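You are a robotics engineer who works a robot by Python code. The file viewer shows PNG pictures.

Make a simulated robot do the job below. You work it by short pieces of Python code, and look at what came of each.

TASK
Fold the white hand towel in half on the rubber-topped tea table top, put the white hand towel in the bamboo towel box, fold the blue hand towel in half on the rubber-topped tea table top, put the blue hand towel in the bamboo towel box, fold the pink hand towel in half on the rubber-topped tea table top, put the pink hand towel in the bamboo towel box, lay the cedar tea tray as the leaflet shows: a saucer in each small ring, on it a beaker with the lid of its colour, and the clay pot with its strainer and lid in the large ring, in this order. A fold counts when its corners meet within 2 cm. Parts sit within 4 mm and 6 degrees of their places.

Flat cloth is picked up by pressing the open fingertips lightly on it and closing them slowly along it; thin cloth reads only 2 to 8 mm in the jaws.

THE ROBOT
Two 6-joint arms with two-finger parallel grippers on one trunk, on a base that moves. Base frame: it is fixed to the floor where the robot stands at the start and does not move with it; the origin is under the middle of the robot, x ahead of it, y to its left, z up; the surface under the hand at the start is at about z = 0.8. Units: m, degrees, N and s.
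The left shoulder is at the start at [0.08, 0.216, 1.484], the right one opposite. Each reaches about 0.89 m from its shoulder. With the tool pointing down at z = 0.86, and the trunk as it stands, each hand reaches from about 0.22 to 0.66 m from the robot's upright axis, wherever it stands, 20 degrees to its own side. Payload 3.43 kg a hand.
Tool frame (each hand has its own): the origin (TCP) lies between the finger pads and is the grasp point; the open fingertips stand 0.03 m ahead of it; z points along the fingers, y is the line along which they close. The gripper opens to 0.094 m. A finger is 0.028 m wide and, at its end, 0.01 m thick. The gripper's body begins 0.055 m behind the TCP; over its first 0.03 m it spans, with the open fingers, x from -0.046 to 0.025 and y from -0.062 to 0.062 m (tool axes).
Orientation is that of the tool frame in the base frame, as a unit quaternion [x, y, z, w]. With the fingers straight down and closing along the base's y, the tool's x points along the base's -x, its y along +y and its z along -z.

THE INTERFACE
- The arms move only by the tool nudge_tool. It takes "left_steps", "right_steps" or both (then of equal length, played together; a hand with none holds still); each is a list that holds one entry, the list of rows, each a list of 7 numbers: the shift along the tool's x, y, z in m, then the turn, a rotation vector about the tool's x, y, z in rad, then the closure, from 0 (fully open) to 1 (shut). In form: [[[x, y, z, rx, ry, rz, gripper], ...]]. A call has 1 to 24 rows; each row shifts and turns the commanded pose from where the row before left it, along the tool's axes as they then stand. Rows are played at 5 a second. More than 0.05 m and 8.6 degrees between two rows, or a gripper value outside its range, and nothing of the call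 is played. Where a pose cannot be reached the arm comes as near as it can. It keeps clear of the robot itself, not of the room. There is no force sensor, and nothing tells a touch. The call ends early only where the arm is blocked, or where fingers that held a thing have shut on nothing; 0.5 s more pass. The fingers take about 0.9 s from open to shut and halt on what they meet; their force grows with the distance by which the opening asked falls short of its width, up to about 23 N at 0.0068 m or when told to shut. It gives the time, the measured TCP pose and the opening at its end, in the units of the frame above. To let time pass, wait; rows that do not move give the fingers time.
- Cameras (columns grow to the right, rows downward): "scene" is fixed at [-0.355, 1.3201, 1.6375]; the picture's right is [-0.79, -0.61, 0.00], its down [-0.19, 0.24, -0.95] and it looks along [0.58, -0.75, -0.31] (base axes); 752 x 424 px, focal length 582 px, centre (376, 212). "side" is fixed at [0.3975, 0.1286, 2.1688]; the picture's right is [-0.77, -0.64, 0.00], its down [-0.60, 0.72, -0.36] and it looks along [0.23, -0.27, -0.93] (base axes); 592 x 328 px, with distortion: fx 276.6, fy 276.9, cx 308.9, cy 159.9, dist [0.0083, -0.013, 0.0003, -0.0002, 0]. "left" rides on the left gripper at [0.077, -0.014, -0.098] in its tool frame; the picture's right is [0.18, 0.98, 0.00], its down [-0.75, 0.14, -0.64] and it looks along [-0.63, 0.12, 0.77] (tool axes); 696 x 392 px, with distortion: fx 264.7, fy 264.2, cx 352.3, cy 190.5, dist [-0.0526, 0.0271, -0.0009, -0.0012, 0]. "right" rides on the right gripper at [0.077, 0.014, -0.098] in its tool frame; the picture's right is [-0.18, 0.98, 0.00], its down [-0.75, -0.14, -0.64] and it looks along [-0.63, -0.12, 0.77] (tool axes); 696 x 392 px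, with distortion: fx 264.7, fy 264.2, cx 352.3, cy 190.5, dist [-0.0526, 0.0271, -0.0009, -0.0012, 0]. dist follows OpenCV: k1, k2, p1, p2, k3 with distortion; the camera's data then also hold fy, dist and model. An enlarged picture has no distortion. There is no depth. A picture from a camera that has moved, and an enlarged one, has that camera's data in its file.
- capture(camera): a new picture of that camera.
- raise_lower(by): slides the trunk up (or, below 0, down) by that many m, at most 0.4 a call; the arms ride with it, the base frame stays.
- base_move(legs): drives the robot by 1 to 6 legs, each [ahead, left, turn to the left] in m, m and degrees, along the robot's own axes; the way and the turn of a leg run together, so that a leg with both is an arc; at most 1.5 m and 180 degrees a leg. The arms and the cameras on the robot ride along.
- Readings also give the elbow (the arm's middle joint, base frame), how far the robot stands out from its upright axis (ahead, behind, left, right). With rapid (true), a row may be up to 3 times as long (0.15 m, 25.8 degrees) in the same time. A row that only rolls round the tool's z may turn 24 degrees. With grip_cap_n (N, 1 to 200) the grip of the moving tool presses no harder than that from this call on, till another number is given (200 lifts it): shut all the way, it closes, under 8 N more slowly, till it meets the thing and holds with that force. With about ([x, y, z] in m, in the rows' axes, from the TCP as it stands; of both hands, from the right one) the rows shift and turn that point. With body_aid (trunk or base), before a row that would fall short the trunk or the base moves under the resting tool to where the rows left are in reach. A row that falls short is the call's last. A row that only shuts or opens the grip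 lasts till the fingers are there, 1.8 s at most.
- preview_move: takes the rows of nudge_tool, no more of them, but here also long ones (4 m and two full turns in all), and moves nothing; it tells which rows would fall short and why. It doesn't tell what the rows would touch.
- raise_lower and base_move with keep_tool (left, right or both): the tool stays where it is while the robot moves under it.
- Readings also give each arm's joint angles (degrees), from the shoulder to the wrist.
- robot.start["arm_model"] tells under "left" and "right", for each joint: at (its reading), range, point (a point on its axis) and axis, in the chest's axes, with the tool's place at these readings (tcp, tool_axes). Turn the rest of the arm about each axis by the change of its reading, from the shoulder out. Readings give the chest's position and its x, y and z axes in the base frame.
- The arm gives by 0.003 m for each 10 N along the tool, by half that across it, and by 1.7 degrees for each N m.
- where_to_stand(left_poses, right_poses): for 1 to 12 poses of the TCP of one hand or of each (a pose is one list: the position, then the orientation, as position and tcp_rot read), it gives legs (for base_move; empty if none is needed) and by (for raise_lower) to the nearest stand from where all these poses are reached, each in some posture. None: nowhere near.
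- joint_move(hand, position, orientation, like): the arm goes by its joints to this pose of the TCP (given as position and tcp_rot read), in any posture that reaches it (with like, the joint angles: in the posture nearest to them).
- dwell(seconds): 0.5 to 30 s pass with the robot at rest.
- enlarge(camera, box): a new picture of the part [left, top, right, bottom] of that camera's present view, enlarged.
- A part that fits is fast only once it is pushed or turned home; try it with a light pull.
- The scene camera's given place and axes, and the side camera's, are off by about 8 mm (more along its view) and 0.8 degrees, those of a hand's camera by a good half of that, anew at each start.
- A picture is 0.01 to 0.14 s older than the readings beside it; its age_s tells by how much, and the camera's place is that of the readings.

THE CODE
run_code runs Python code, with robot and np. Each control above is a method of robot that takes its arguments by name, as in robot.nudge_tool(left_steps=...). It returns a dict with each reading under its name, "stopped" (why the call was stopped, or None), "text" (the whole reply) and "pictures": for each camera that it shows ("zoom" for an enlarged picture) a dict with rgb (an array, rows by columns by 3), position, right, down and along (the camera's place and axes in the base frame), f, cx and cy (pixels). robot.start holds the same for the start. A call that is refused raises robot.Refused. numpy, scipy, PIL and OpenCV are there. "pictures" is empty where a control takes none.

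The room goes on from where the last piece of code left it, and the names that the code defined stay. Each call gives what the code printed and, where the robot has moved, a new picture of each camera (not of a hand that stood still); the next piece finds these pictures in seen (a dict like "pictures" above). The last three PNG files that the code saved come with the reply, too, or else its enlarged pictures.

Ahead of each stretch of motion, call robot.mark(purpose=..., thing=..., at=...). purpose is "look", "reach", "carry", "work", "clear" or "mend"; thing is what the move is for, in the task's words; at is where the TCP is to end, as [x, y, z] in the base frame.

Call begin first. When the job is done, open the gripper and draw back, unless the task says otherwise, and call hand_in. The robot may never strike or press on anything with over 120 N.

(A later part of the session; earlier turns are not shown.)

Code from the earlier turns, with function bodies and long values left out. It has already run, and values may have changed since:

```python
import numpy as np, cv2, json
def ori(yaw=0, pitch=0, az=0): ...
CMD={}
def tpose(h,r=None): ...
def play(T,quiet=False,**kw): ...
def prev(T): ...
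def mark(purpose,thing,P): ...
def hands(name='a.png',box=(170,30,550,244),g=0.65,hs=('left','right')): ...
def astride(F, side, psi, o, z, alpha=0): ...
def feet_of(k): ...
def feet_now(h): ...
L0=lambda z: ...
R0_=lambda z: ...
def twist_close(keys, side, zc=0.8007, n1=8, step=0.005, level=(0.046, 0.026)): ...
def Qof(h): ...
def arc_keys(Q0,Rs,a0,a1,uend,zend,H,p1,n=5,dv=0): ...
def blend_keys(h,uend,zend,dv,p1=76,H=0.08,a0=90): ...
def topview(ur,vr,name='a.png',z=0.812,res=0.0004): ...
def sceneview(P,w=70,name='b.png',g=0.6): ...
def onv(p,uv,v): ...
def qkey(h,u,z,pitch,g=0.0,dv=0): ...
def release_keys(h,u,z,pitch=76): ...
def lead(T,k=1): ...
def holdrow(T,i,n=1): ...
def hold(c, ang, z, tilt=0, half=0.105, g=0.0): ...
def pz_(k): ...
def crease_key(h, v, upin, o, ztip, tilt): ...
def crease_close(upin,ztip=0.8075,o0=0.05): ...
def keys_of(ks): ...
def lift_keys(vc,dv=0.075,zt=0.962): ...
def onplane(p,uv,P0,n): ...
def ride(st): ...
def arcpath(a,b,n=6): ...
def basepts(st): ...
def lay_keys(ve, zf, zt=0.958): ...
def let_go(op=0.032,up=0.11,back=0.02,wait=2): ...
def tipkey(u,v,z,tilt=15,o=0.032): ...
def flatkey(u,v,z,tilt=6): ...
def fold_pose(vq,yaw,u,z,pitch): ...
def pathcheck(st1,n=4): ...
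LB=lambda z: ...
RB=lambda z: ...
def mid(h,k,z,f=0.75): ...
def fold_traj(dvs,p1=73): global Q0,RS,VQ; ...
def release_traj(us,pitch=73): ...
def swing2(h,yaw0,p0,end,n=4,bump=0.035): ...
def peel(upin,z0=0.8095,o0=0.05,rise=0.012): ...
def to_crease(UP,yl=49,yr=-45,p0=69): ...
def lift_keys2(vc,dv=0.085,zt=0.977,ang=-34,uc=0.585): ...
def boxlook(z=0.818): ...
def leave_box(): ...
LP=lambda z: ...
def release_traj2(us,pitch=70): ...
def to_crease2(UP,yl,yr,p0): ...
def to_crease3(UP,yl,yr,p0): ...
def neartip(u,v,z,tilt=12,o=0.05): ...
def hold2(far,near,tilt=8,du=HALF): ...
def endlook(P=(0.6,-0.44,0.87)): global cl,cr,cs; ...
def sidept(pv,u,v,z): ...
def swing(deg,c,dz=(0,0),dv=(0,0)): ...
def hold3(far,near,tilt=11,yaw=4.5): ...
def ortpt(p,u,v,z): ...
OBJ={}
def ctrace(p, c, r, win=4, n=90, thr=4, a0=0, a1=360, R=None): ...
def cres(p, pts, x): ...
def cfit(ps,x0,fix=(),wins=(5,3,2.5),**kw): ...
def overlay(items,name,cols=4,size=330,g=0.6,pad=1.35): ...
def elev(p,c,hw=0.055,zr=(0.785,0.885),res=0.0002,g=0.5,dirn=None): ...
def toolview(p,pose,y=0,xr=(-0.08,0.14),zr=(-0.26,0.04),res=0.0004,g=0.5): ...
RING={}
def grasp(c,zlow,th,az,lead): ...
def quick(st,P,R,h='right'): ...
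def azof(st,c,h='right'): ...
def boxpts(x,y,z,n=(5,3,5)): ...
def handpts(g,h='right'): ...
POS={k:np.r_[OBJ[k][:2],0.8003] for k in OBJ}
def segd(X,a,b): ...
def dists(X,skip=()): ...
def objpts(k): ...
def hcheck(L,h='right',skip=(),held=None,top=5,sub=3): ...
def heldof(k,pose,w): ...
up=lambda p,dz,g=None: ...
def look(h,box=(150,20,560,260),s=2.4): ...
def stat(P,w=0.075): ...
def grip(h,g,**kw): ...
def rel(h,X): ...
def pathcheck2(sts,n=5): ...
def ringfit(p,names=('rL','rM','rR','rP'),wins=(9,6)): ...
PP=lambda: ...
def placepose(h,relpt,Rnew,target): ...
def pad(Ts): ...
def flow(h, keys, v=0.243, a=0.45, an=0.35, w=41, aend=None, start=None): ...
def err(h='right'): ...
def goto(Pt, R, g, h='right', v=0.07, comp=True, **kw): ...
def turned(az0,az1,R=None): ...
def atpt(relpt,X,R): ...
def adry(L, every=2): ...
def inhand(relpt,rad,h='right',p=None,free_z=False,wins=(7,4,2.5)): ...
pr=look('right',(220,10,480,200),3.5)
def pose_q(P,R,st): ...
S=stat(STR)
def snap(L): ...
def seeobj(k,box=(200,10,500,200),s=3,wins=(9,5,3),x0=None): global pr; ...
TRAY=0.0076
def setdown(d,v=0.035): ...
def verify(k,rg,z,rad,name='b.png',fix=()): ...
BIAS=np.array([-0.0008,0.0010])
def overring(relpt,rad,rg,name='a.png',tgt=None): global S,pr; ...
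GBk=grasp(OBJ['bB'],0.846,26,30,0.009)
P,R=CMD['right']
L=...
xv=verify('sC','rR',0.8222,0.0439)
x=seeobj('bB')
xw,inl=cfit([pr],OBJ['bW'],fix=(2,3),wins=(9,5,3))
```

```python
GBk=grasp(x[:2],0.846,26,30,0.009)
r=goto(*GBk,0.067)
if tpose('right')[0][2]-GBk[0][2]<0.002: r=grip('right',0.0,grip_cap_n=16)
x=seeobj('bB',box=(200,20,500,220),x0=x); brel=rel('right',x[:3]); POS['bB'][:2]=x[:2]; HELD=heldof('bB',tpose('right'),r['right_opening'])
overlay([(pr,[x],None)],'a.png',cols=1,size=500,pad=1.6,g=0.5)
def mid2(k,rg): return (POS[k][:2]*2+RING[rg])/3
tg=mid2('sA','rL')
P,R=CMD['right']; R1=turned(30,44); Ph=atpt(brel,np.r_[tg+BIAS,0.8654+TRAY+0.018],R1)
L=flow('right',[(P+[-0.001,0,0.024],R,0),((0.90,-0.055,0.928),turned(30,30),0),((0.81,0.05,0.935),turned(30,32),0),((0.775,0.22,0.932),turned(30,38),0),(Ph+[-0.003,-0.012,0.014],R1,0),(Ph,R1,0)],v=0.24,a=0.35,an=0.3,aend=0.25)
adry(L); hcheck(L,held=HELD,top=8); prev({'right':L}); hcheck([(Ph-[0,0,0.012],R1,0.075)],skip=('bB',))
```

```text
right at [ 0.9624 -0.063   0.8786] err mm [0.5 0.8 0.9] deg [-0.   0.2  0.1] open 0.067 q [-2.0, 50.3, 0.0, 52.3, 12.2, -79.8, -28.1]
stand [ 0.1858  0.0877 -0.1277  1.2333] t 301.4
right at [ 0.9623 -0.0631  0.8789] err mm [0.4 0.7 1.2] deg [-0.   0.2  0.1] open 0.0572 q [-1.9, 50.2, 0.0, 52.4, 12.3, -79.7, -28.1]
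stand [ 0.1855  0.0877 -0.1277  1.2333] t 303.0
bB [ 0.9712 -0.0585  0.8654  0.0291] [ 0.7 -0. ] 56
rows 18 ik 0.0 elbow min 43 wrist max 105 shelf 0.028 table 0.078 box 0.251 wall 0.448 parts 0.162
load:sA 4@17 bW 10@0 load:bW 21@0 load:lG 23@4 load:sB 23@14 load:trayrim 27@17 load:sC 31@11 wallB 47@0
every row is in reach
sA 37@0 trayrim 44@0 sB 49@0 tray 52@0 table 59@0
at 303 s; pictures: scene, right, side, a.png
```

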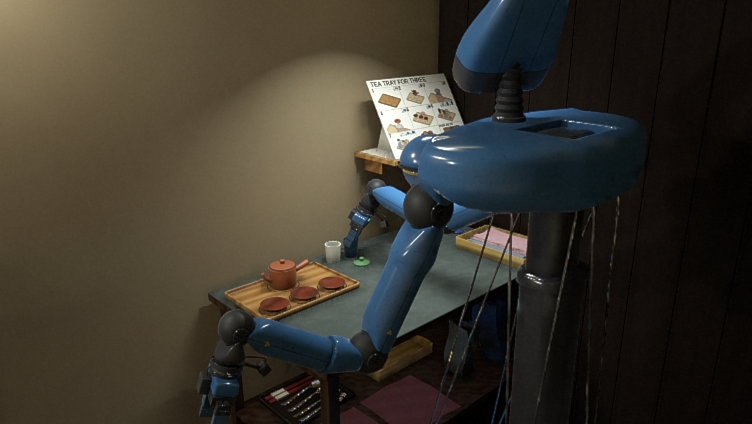

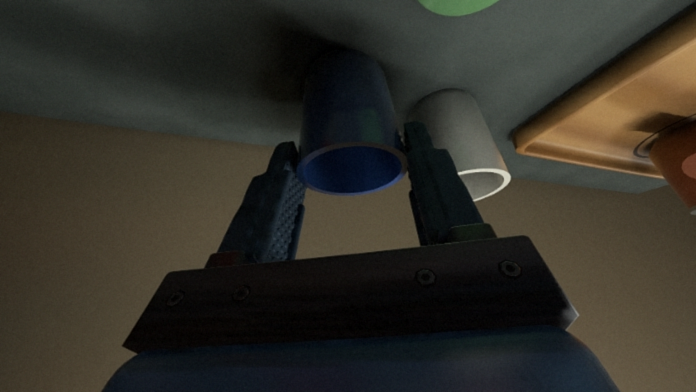

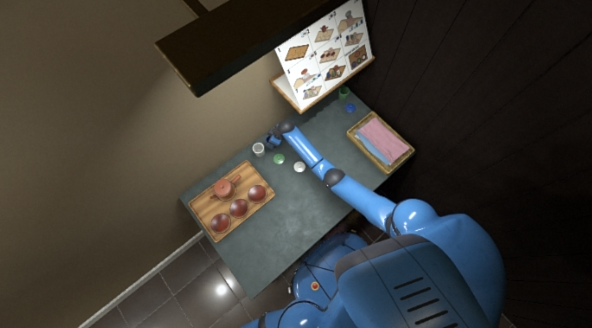

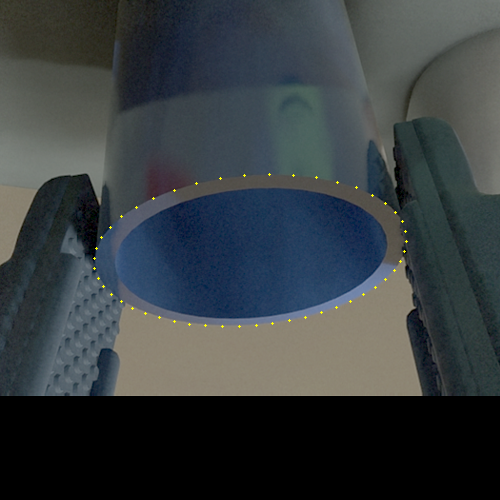

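```python
mark('carry','blue beaker',Ph-[0,0,0.012])
r=play({'right':L})
def overbeaker(rg,tg,name='a.png'):
    global pr,S
    pr=look('right',(200,0,500,220),3); x=inhand(brel,0.0291,p=pr)
    S=stat(x[:3]-[0,0,0.04]); x2,inl=cfit(S[:1],x,fix=(2,3),wins=(4,3,2)); print('scene off',((x2[:2]-tg)*1000).round(1),[len(i) for i in inl],'hand cam off',((x[:2]-BIAS-tg)*1000).round(1))
    b=lambda x:[x,np.r_[x[:2],x[2]-0.065,0.023],np.r_[x[:2],x[2]-0.058,0.0255]]
    overlay([(pr,b(x),None),(S[0],b(x2),None)],name,cols=2,size=760,pad=1.3,g=0.5); return x,x2
x,x2=overbeaker('rL',tg)
```

```text
right at [0.7931 0.3801 0.9059] err mm [-1.8  0.   1.5] deg [ 0.  -0.1  0.2] open 0.0572 q [-44.0, 56.8, 0.0, 44.2, 0.0, -74.8, -0.3]
stand [ 0.1857  0.0879 -0.1277  1.2333] t 307.2
in hand [0.8006 0.3868 0.8925 0.0291] [-0.1 -0.1  0. ] 71
scene off [-1.7  0.3] [53] hand cam off [-1.8 -0. ]
at 307 s; pictures: scene, right, side, a.png
```

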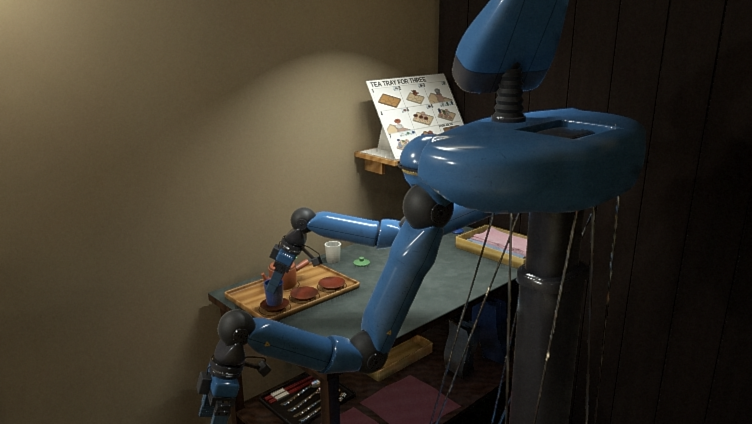

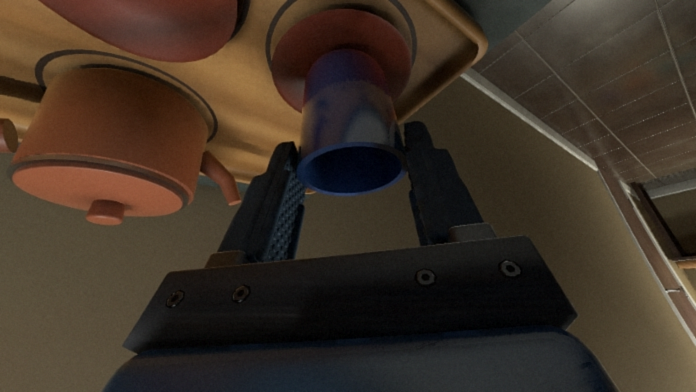

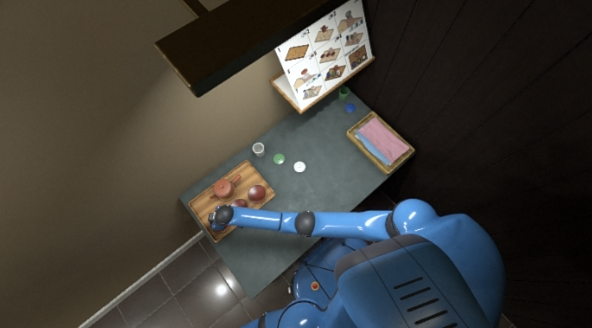

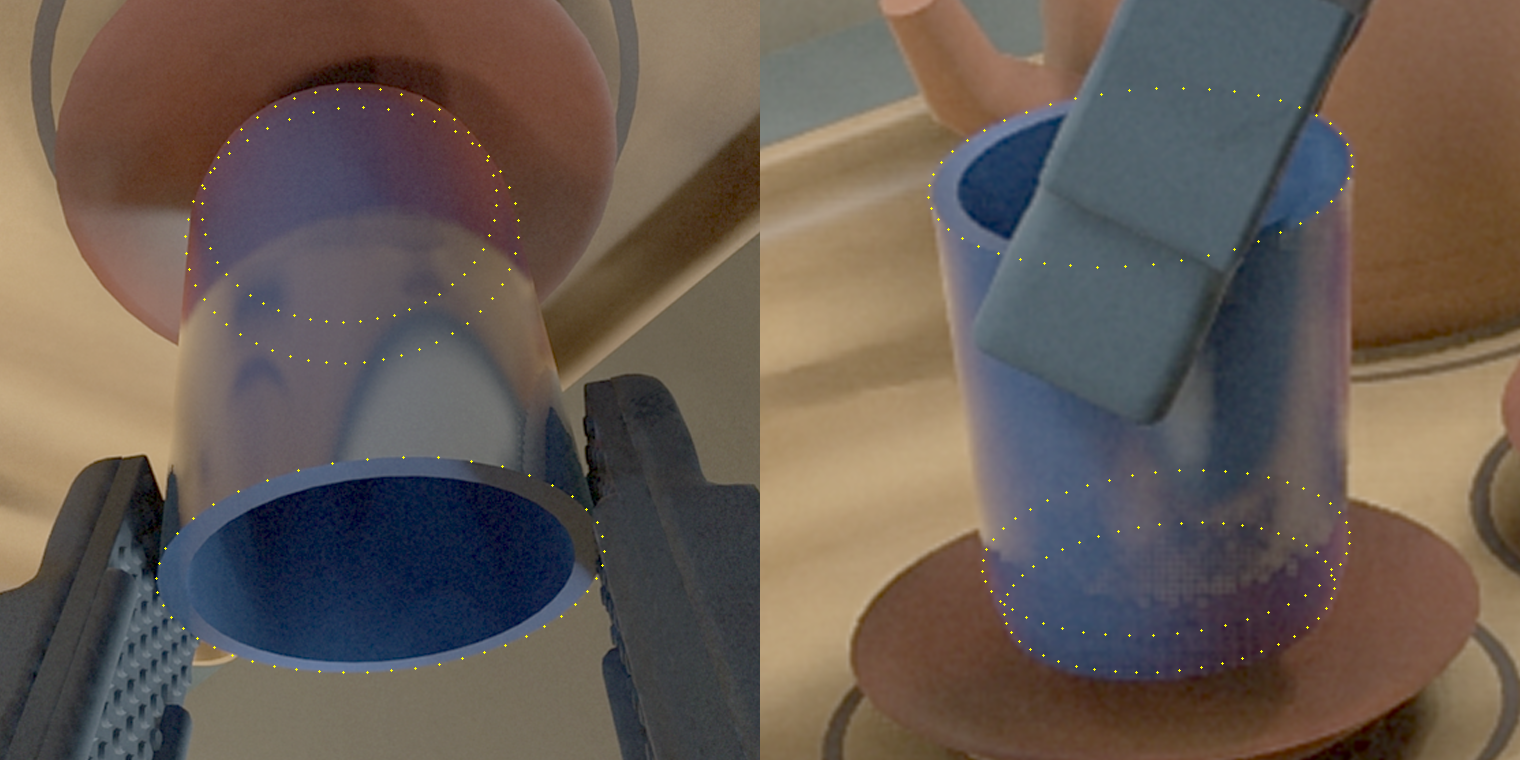

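```python
r=setdown([0.0015,-0.0001,0.8654+TRAY+0.006-x[2]])
x,x2=overbeaker('rL',tg)
```

```text
right at [0.7947 0.3797 0.8929] err mm [-1.7 -0.3  1.9] deg [ 0.  -0.1  0.2] open 0.0572 q [-43.9, 56.9, 0.0, 41.6, 0.1, -72.4, -0.4]
stand [ 0.1855  0.0877 -0.1277  1.2333] t 308.1
rows 3 change of error [ 0.1 -0.3  0.5]
in hand [0.8023 0.3862 0.8795 0.0291] [ 0.1 -0.2  0. ] 74
scene off [-0.1 -0.4] [54] hand cam off [-0.1 -0.5]
at 308 s; pictures: scene, right, side, a.png
```

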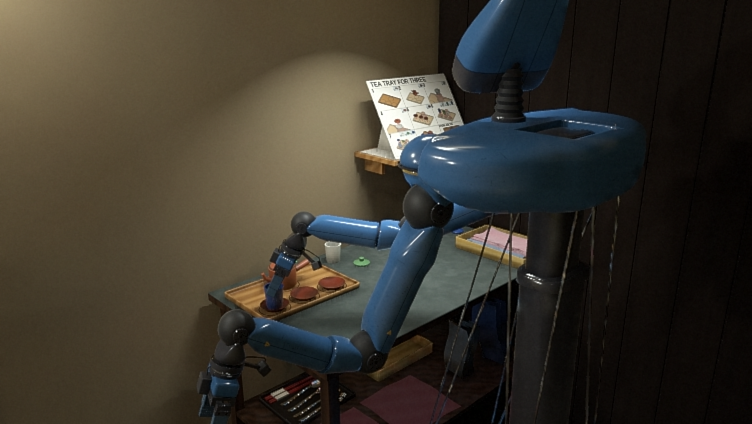

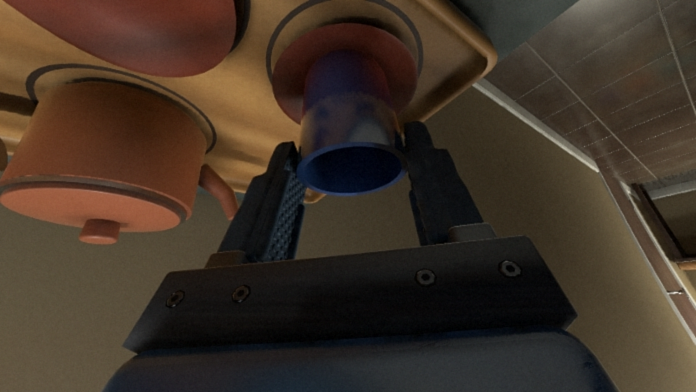

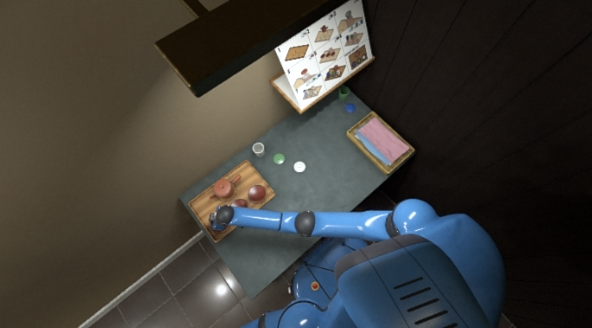

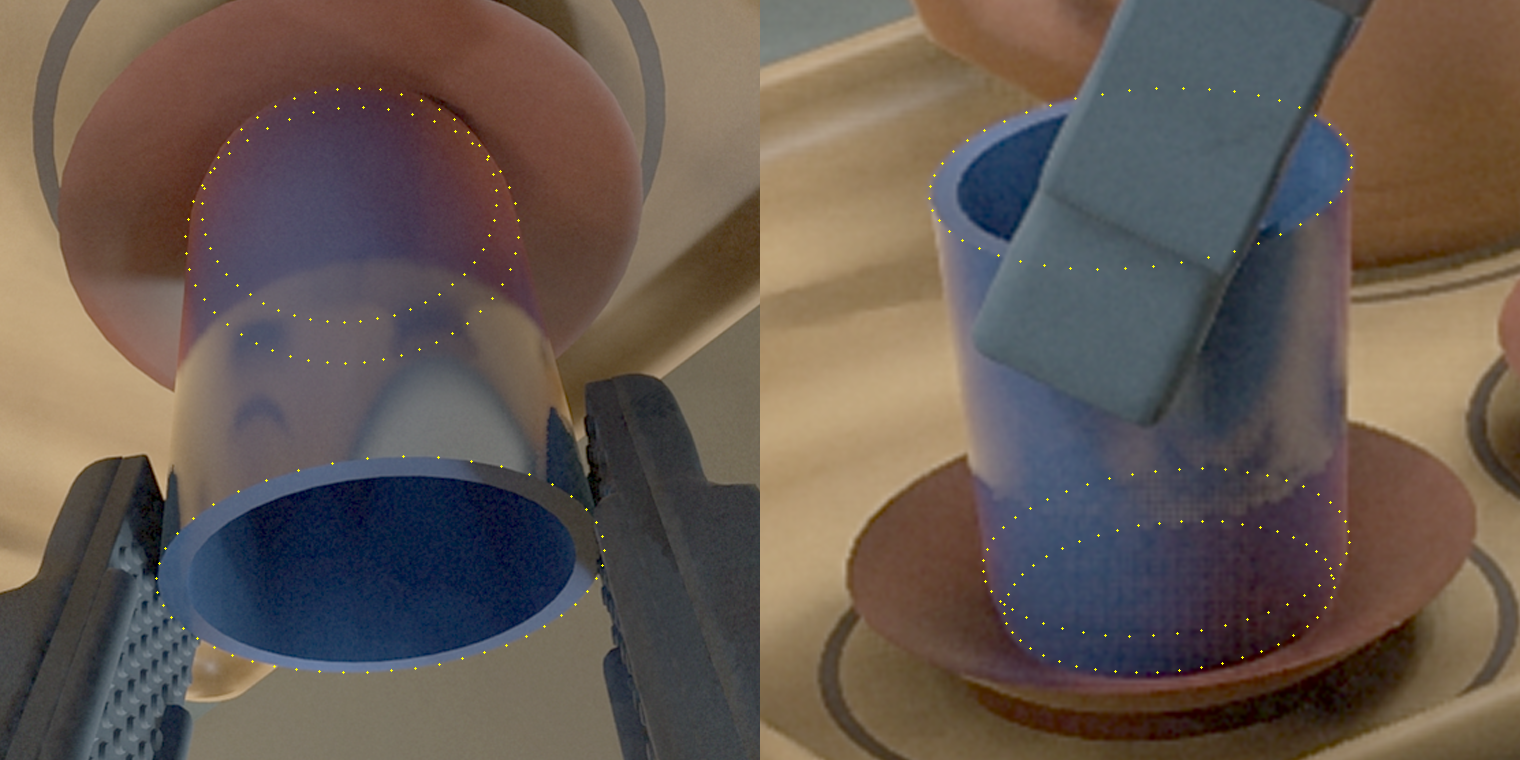

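```python
mark('clear','blue beaker',CMD['right'][0]+[0,0,0.03]); grip('right',0.076)
x=seeobj('bB',box=(200,20,500,220),x0=x); POS['bB']=np.r_[tg,0.8142]
for th,az in((46,-32),(47,-28),(48,-25)):
    G=grasp(OBJ['bG'],0.845,th,az,0.006); print(th,az,end=' '); hcheck([up(G,d,0.076) for d in(0.03,0.015,0)],top=7); adry([up(G,0,0.076),up(G,0.03,0.076)],1)
GG=grasp(OBJ['bG'],0.845,47,-30,0.006); P,R=CMD['right']
fG=np.array([np.cos(np.radians(-30)),np.sin(np.radians(-30)),0])
L=flow('right',[(P+[0,0,0.03],R,0.076),((0.785,0.26,0.935),ori(35,28,35),0.076),((0.79,-0.05,0.925),ori(8,32,8),0.076),((0.83,-0.36,0.915),ori(-16,41,-16),0.076),(GG[0]-0.05*fG+[0,0.01,0.032],ori(-28,46,-28),0.076),(GG[0]-0.018*fG+[0,0,0.024],GG[1],0.076)],a=0.45,aend=0.35)
adry(L); hcheck(L,top=7); prev({'right':L})
```

```text
right at [0.7949 0.3799 0.8924] err mm [-1.4 -0.   1.4] deg [ 0.  -0.1  0.2] open 0.0762 q [-43.9, 57.0, 0.0, 41.4, 0.1, -72.3, -0.4]
stand [ 0.1857  0.0879 -0.1277  1.2333] t 308.9
bB [0.8024 0.3862 0.8795 0.0291] [ 0.1 -0.1] 74
46 -32 bG 9@2 wallR 31@0 table 45@2 box 52@2 lB 56@2 bracket 62@0 wallB 74@0
rows 2 ik 0.0 elbow min 32 wrist max 49 shelf 0.052 table 0.063 box 0.053 wall 0.054 parts 0.147
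47 -28 bG 9@2 wallR 30@0 table 45@2 box 45@2 lB 57@2 bracket 63@0 wallB 76@1
rows 2 ik 0.0 elbow min 33 wrist max 48 shelf 0.058 table 0.061 box 0.046 wall 0.049 parts 0.146
48 -25 bG 9@2 wallR 30@0 box 40@2 table 45@2 lB 58@2 bracket 65@0 wallB 79@1
rows 2 ik 0.0 elbow min 34 wrist max 48 shelf 0.064 table 0.058 box 0.042 wall 0.046 parts 0.145
rows 26 ik 0.0 elbow min 41 wrist max 101 shelf 0.069 table 0.041 box 0.052 wall 0.061 parts 0.159
bB 8@0 bG 16@25 sA 39@0 wallR 40@25 box 40@22 trayrim 46@0 sB 50@0
every row is in reach
at 309 s; pictures: scene, right, side, 945_zoom.png, 946_zoom.png, 947_zoom.png
```

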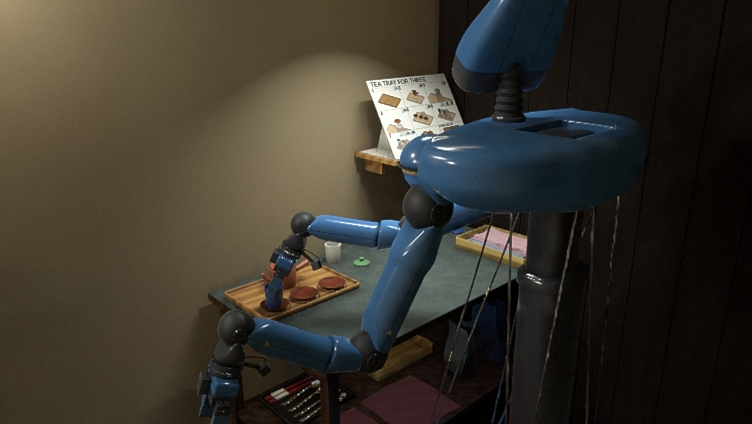

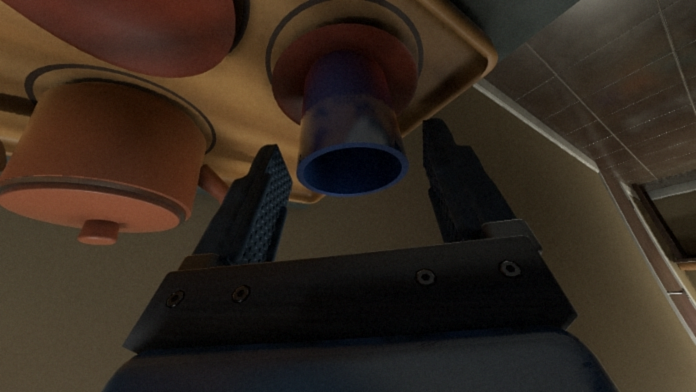

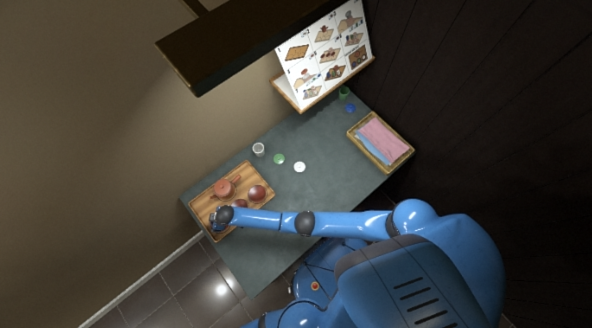

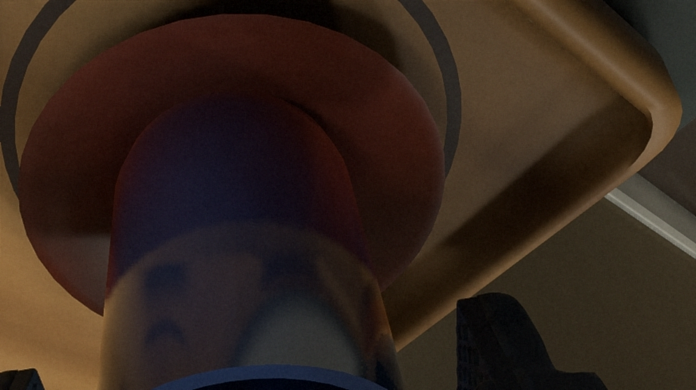

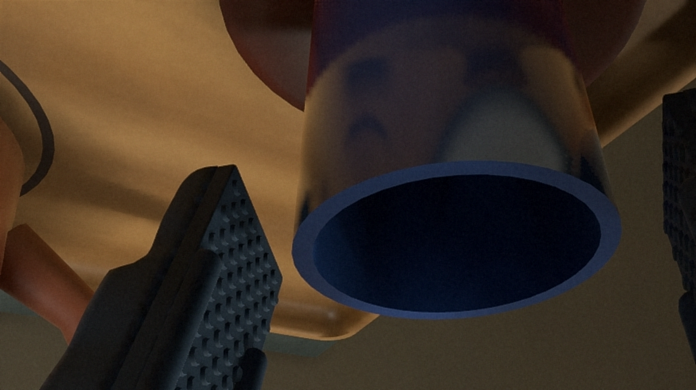

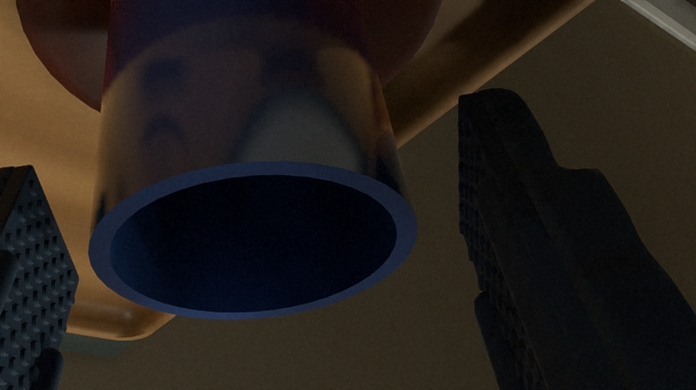

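```python
GG=grasp(OBJ['bG'],0.845,46,-31,0.006); fG=np.array([np.cos(np.radians(-31)),np.sin(np.radians(-31)),0])
L=flow('right',[(P+[-0.002,-0.002,0.026],R,0.076),((0.782,0.29,0.935),ori(37,28,37),0.076),((0.795,-0.05,0.925),ori(8,32,8),0.076),((0.84,-0.37,0.912),ori(-17,41,-17),0.076),(GG[0]-0.024*fG+[0,0.002,0.026],GG[1],0.076)],v=0.2475,a=0.6,an=0.5,aend=0.45)
adry(L); hcheck(L,top=7); print([((k[0]-P)*1000).round(0).tolist() for k in L[:4]]); hcheck(L[2:5],top=2)
if len(L)<=24:
    prev({'right':L})
    mark('reach','green beaker',GG[0])
    r=play({'right':L})
    xv=verify('bB','rL',0.8793,0.0291); POS['bB']=np.r_[xv[:2],xv[2]-0.0651]
    x=seeobj('bG')
    overlay([(pr,[x],None)],'a.png',cols=1,size=600,pad=2,g=0.45)
```

```text
rows 24 ik 0.0 elbow min 41 wrist max 101 shelf 0.066 table 0.043 box 0.053 wall 0.067 parts 0.159
bB 8@0 bG 19@23 sA 40@0 box 40@20 wallR 45@23 trayrim 46@0 lB 49@21
[[-0.0, -0.0, 4.0], [-2.0, -1.0, 23.0], [-6.0, -16.0, 35.0], [-12.0, -54.0, 42.0]]
bB 16@0 lP 56@2
every row is in reach
right at [ 0.9125 -0.533   0.9025] err mm [3.  0.8 0.6] deg [-0.1  0.1  0.3] open 0.0762 q [32.2, 48.8, 0.0, 51.9, 1.4, -54.7, -2.1]
stand [ 0.1857  0.0877 -0.1277  1.2333] t 314.9
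bB lies at [0.8031 0.3853 0.8795 0.0291] off ring [ 0.6 -0.8] [90, 89]
bG [ 0.9455 -0.5556  0.8658  0.029 ] [-0.   1.7] 74
at 315 s; pictures: scene, right, side, b.png, a.png
```

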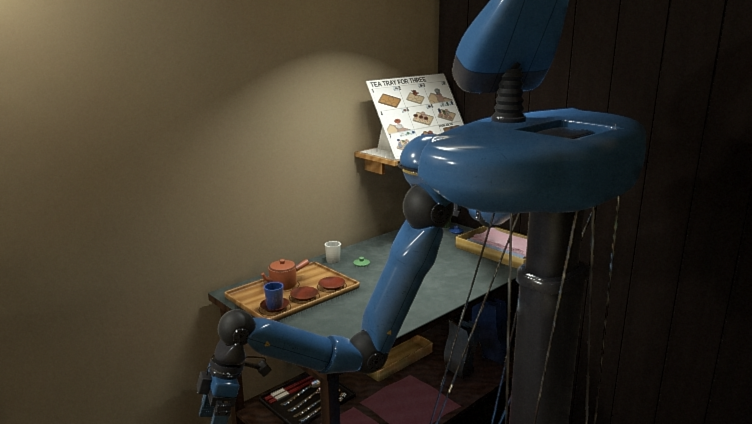

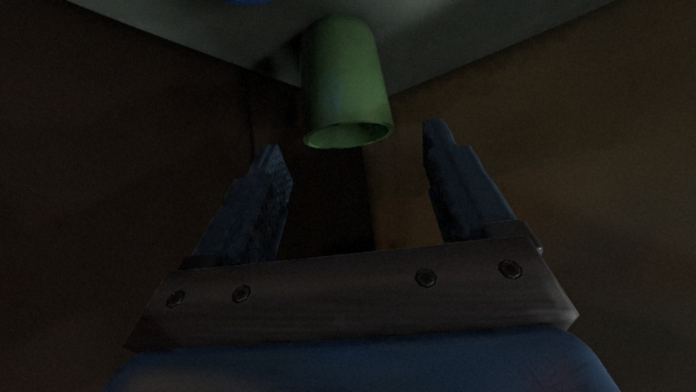

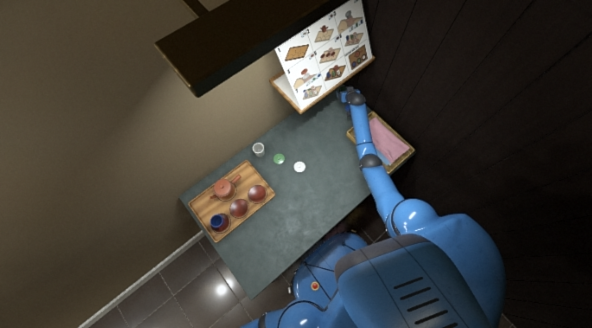

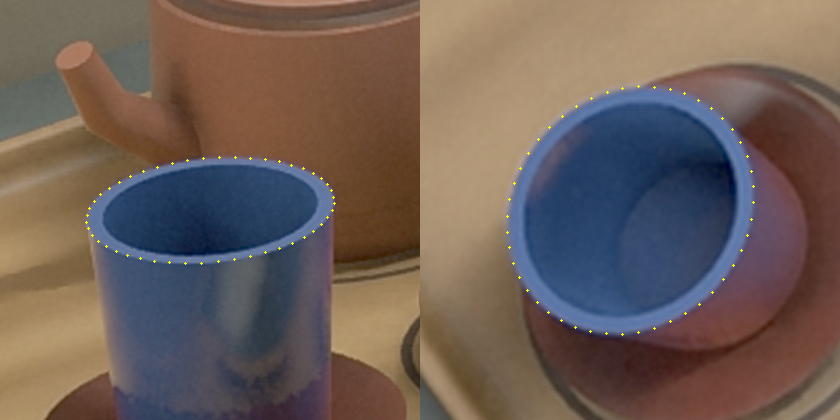

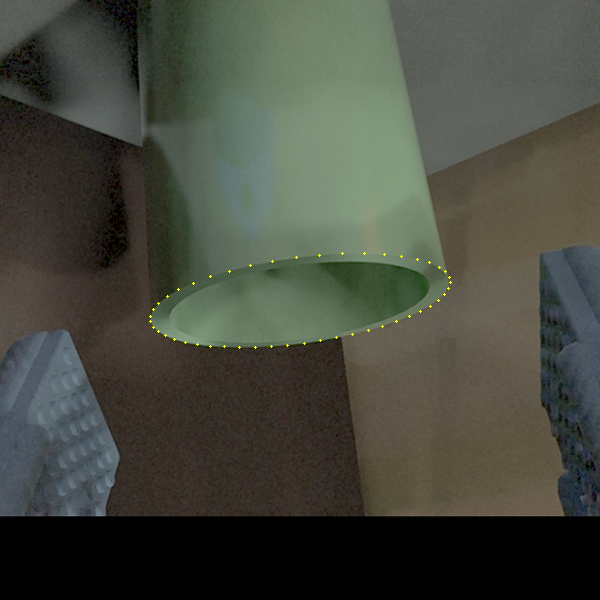

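```python
SF=0.0065
GG=grasp((0.9458,-0.5558),0.845,46,-31,0.006)
r=goto(*GG,0.076)
if np.linalg.norm(tpose('right')[0]-GG[0])<0.003: r=grip('right',0.0,grip_cap_n=16)
x=seeobj('bG',box=(200,20,500,220),x0=x); x[:2]=(x[:2]+[0.9458,-0.5558])/2; brel=rel('right',x[:3]); POS['bG'][:2]=x[:2]; HELD=heldof('bG',tpose('right'),r['right_opening'])
overlay([(pr,[x],None)],'a.png',cols=1,size=500,pad=1.8,g=0.45)
tg=mid2('sB','rM')
P,R=CMD['right']; R1=turned(-31,33); Ph=atpt(brel,np.r_[tg+BIAS,0.8658+TRAY+0.018],R1)
L=flow('right',[(P+[-0.002,0.002,0.022],R,0),((0.895,-0.46,0.92),turned(-31,-24),0),((0.82,-0.18,0.928),turned(-31,-2),0),((0.785,0.10,0.93),turned(-31,22),0),(Ph+[-0.002,-0.014,0.014],R1,0),(Ph,R1,0)],v=0.2475,a=0.45,an=0.4,aend=0.3)
adry(L); hcheck(L,held=HELD,top=8); prev({'right':L}); hcheck([(Ph-[0,0,0.012],R1,0.076)],skip=('bG',)); adry([(Ph-[0,0,0.012],R1,0.076)])
```

```text
right at [ 0.9306 -0.5469  0.8763] err mm [3.  0.5 1. ] deg [-0.3  0.1  0.1] open 0.0762 q [32.3, 56.2, 0.0, 32.5, 1.4, -42.7, -2.3]
stand [ 0.1858  0.0877 -0.1277  1.2333] t 316.0
right at [ 0.9309 -0.5467  0.8765] err mm [3.4 0.7 1.2] deg [-0.3  0.1  0.1] open 0.0572 q [32.3, 56.4, 0.0, 32.2, 1.5, -42.5, -2.3]
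stand [ 0.1856  0.0878 -0.1277  1.2333] t 317.9
bG [ 0.9459 -0.5562  0.8658  0.029 ] [ 0.4 -0.6] 70
rows 23 ik 0.0 elbow min 35 wrist max 85 shelf 0.057 table 0.038 box 0.051 wall 0.053 parts 0.151
load:sB 4@22 load:lB 22@1 load:sC 23@19 load:trayrim 26@22 load:lW 29@12 load:sA 36@22 wallR 38@0 bB 42@22
every row is in reach
bB 33@0 sB 37@0 pot 41@0 str 43@0 lP 46@0
rows 1 ik 0.0 elbow min 87 wrist max 69 shelf 0.365 table 0.068 box 0.344 wall 0.448 parts 0.183
at 318 s; pictures: scene, right, side, a.png
```

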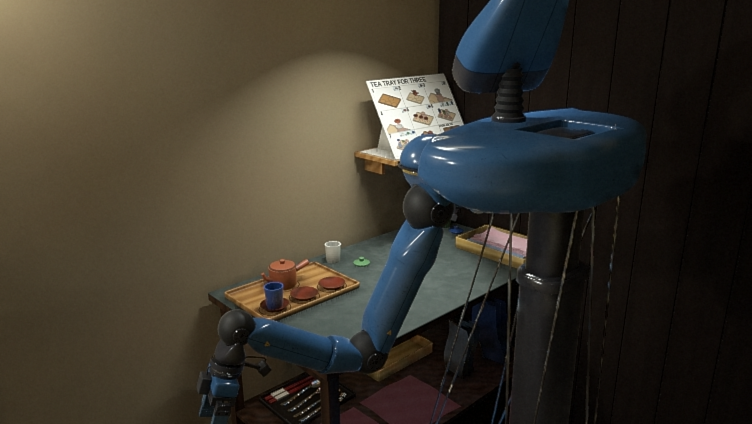

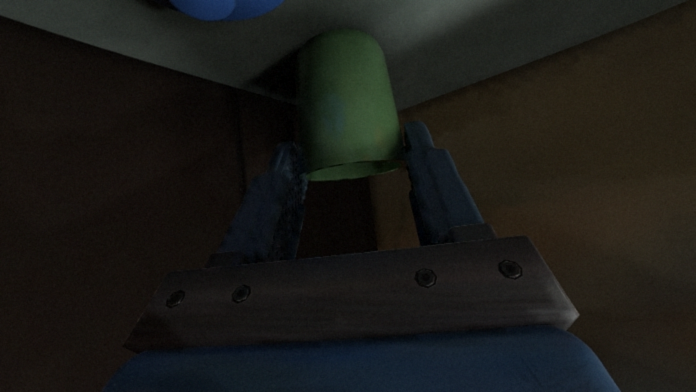

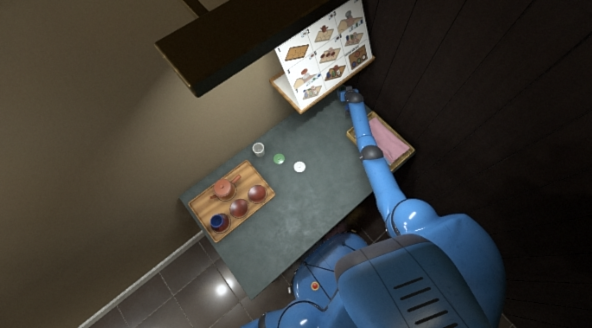

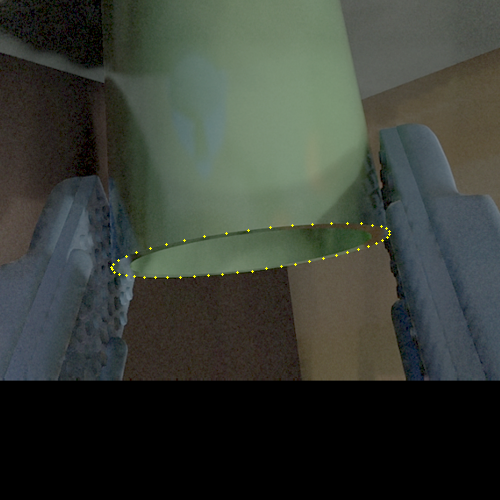

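```python
mark('carry','green beaker',Ph-[0,0,0.012])
r=play({'right':L})
x,x2=overbeaker('rM',tg)
```

```text
right at [0.7875 0.2674 0.9035] err mm [ 0.5 -0.1  1.4] deg [ 0.4 -0.   0.1] open 0.0572 q [-38.3, 29.0, 0.0, 88.1, -3.6, -71.0, 4.9]
stand [ 0.1857  0.0879 -0.1277  1.2333] t 322.9
in hand [0.8018 0.2754 0.8928 0.0291] [-0.5 -1.5  0. ] 45
scene off [-3.7  0.6] [32] hand cam off [ 0.  -1.5]
at 323 s; pictures: scene, right, side, a.png
```

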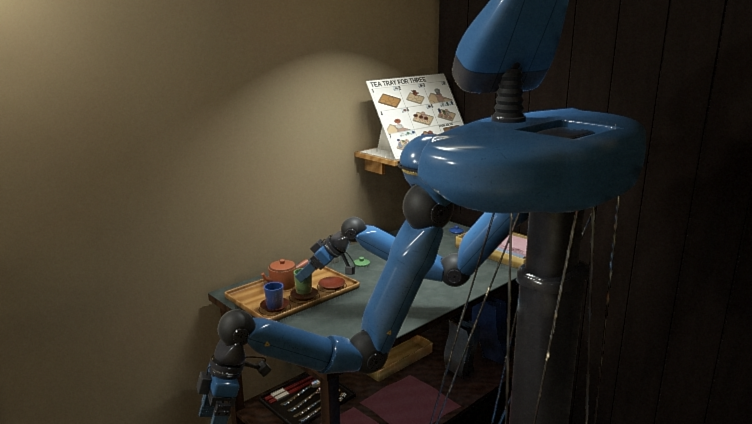

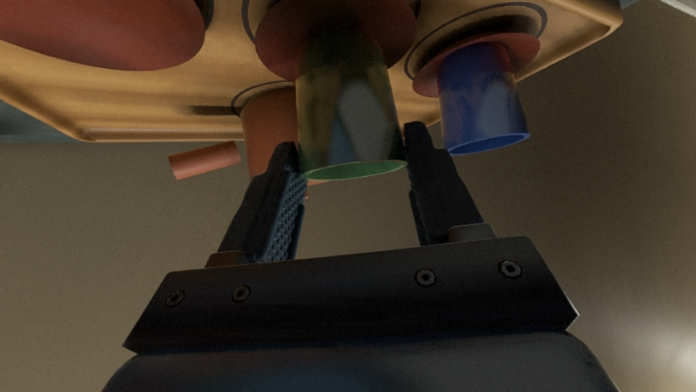

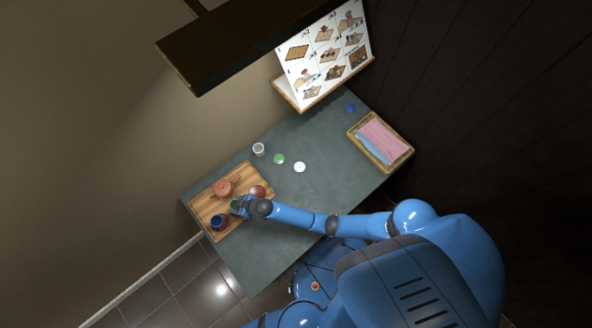

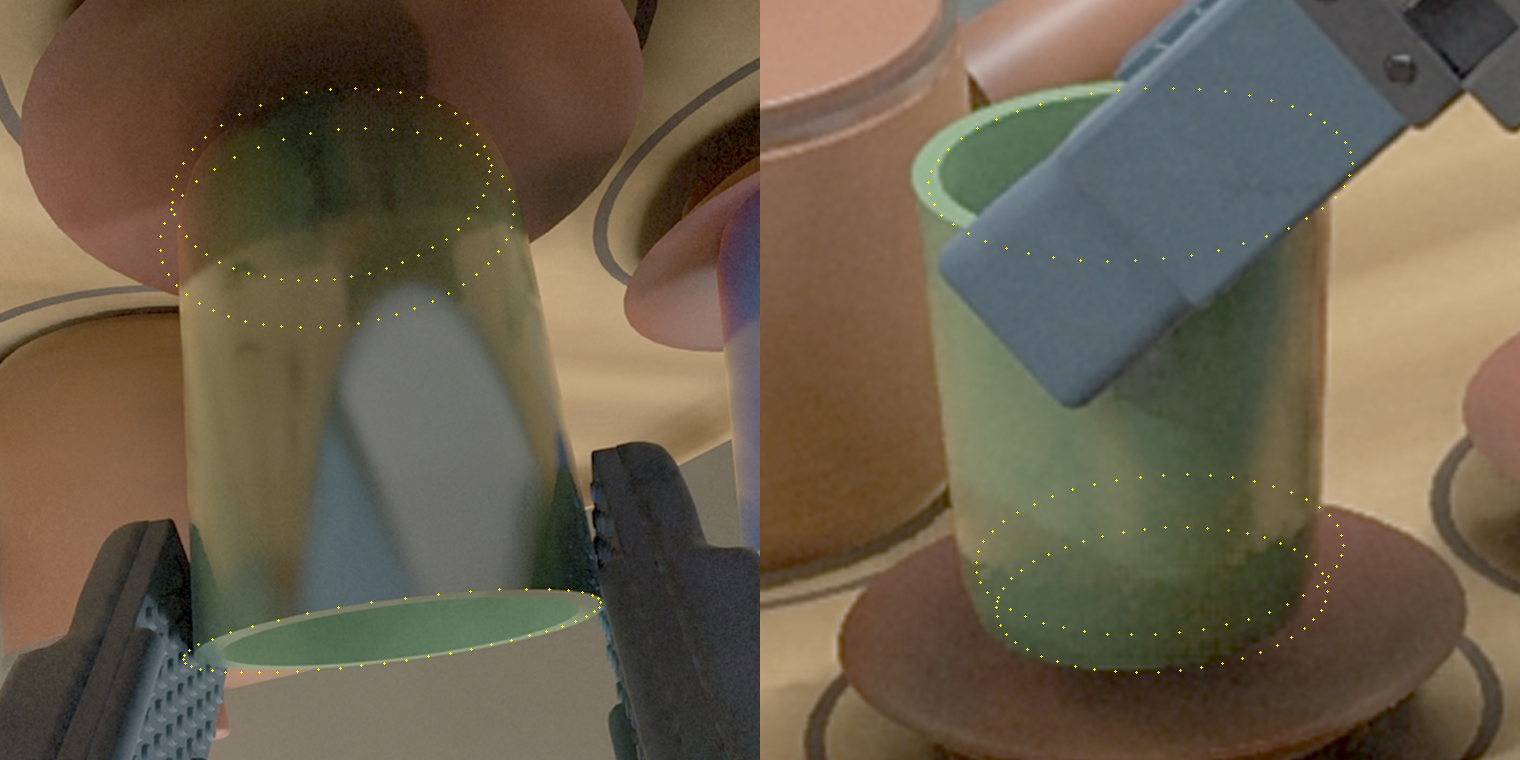

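```python
P,R=tpose('right'); x0=np.r_[P+R.apply(brel),0.029]; x0[:2]-=BIAS; print(x0.round(4),tg)
xa,inl=cfit(S,x0,fix=(2,3),wins=(2.5,2)); print(((xa[:2]-tg)*1000).round(1),[len(i) for i in inl])
xb,inl=cfit(S,np.r_[x0[:3],0.0253],fix=(2,3),wins=(2.5,2)); print(((xb[:2]-tg)*1000).round(1),[len(i) for i in inl])
b=lambda x:[x,np.r_[x[:3],0.0253],np.r_[x[:2],x[2]-0.0655,0.023],np.r_[x[:2],x[2]-0.058,0.0255]]
xh=x0.copy(); xh[:2]+=BIAS
overlay([(pr,b(xh),None),(S[0],b(x0),None),(S[1],b(x0)[:2],None)],'a.png',cols=3,size=530,pad=1.2,g=0.5)
```

```text
[0.8031 0.2759 0.8928 0.029 ] [0.8026 0.2759]
[0.9 0.3] [35, 50]
[0.9 0.2] [34, 63]
at 323 s; pictures: a.png
```

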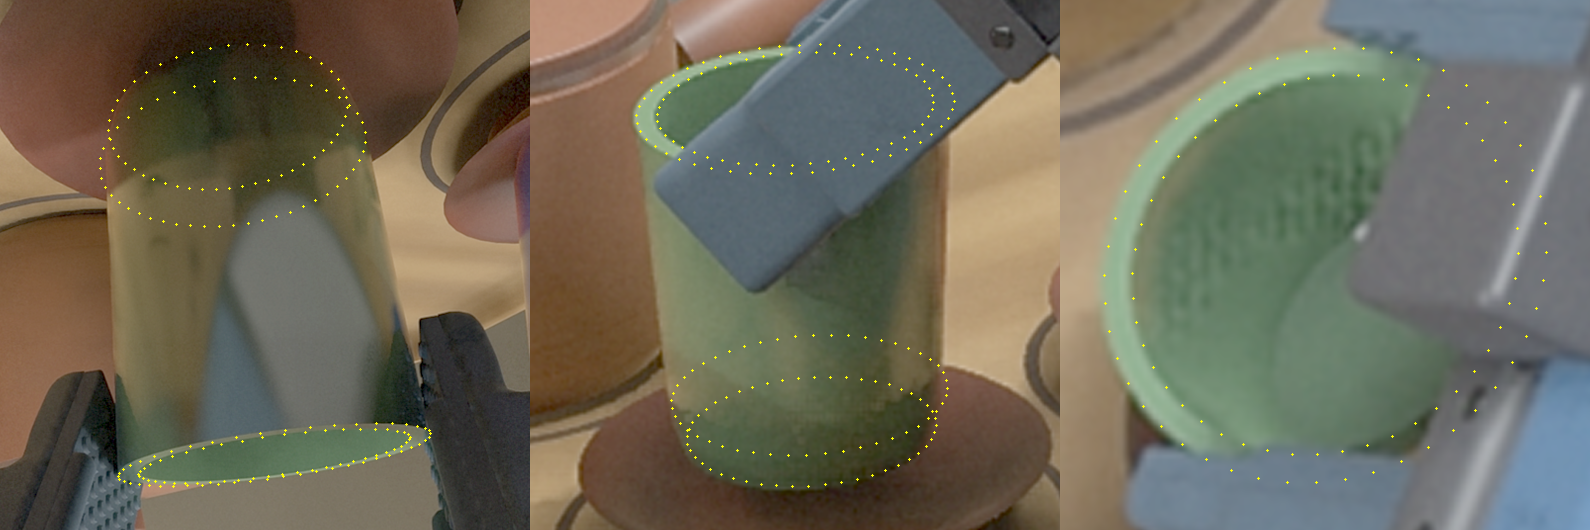

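```python
r=setdown([-0.0010,-0.0006,-0.0135])
def heldcheck(relpt,rads,tg,name='a.png'):
    global S
    P,R=tpose('right'); x0=np.r_[P+R.apply(relpt),rads[0]]; x0[:2]-=BIAS; S=stat(x0[:3]-[0,0,0.03]); o=[]
    for rad in rads:
        xa,inl=cfit(S,np.r_[x0[:3],rad],fix=(2,3),wins=(2.5,2)); o.append(xa)
    print('by grip',((x0[:2]-tg)*1000).round(1),'z',x0[2].round(4),'seen',[((a[:2]-tg)*1000).round(1).tolist() for a in o])
    overlay([(p,o,None) for p in S],name,cols=2,size=600,pad=2.6,g=0.5); return x0,np.mean(o,0)
x0,xa=heldcheck(brel,(0.029,0.0253),tg)
if np.linalg.norm(xa[:2]-tg)<0.0015:
    mark('clear','green beaker',CMD['right'][0]+[0,0,0.03]); grip('right',0.076); POS['bG']=np.r_[xa[:2],0.8144]
GW=grasp(OBJ['bW'],0.845,24,16,0.009); P,R=CMD['right']; f_=np.array([np.cos(np.radians(33)),np.sin(np.radians(33)),0])
L=flow('right',[(P-0.008*f_+[0,0,0.028],R,0.076),((0.80,0.19,0.935),ori(28,40,28),0.076),((0.90,0.05,0.932),ori(19,28,19),0.076),(GW[0]+[-0.008,0.002,0.040],GW[1],0.076),up(GW,0.032,0.076)],v=0.24,a=0.4,an=0.35,aend=0.3)
adry(L); hcheck(L,top=7); prev({'right':L}); adry([up(GW,0,0.076)]); hcheck([up(GW,0,0.076)])
```

```text
right at [0.7863 0.266  0.8905] err mm [ 0.3 -0.9  1.9] deg [ 0.4 -0.   0.1] open 0.0572 q [-38.3, 28.0, 0.0, 87.3, -3.7, -69.1, 4.9]
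stand [ 0.1857  0.0879 -0.1277  1.2333] t 323.9
rows 3 change of error [-0.2 -0.8  0.5]
by grip [-0.7 -1.4] z 0.8798 seen [[-0.4, -1.1], [-0.4, -1.1]]
right at [0.785  0.2663 0.8909] err mm [-0.9 -0.6  2.3] deg [ 0.3 -0.2  0.1] open 0.0762 q [-38.4, 27.9, 0.0, 87.5, -3.7, -69.2, 5.0]
stand [ 0.1856  0.0878 -0.1277  1.2333] t 325.5
rows 12 ik 0.0 elbow min 48 wrist max 92 shelf 0.113 table 0.067 box 0.308 wall 0.448 parts 0.153
bG 6@0 bW 15@11 bB 36@0 sB 43@0 pot 45@0 str 47@0 wallB 49@11
every row is in reach
rows 1 ik 0.0 elbow min 44 wrist max 75 shelf 0.124 table 0.113 box 0.328 wall 0.448 parts 0.157
bW 9@0 trayrim 44@0 table 45@0 wallB 49@0 tray 51@0
at 325 s; pictures: scene, right, side, a.png
```

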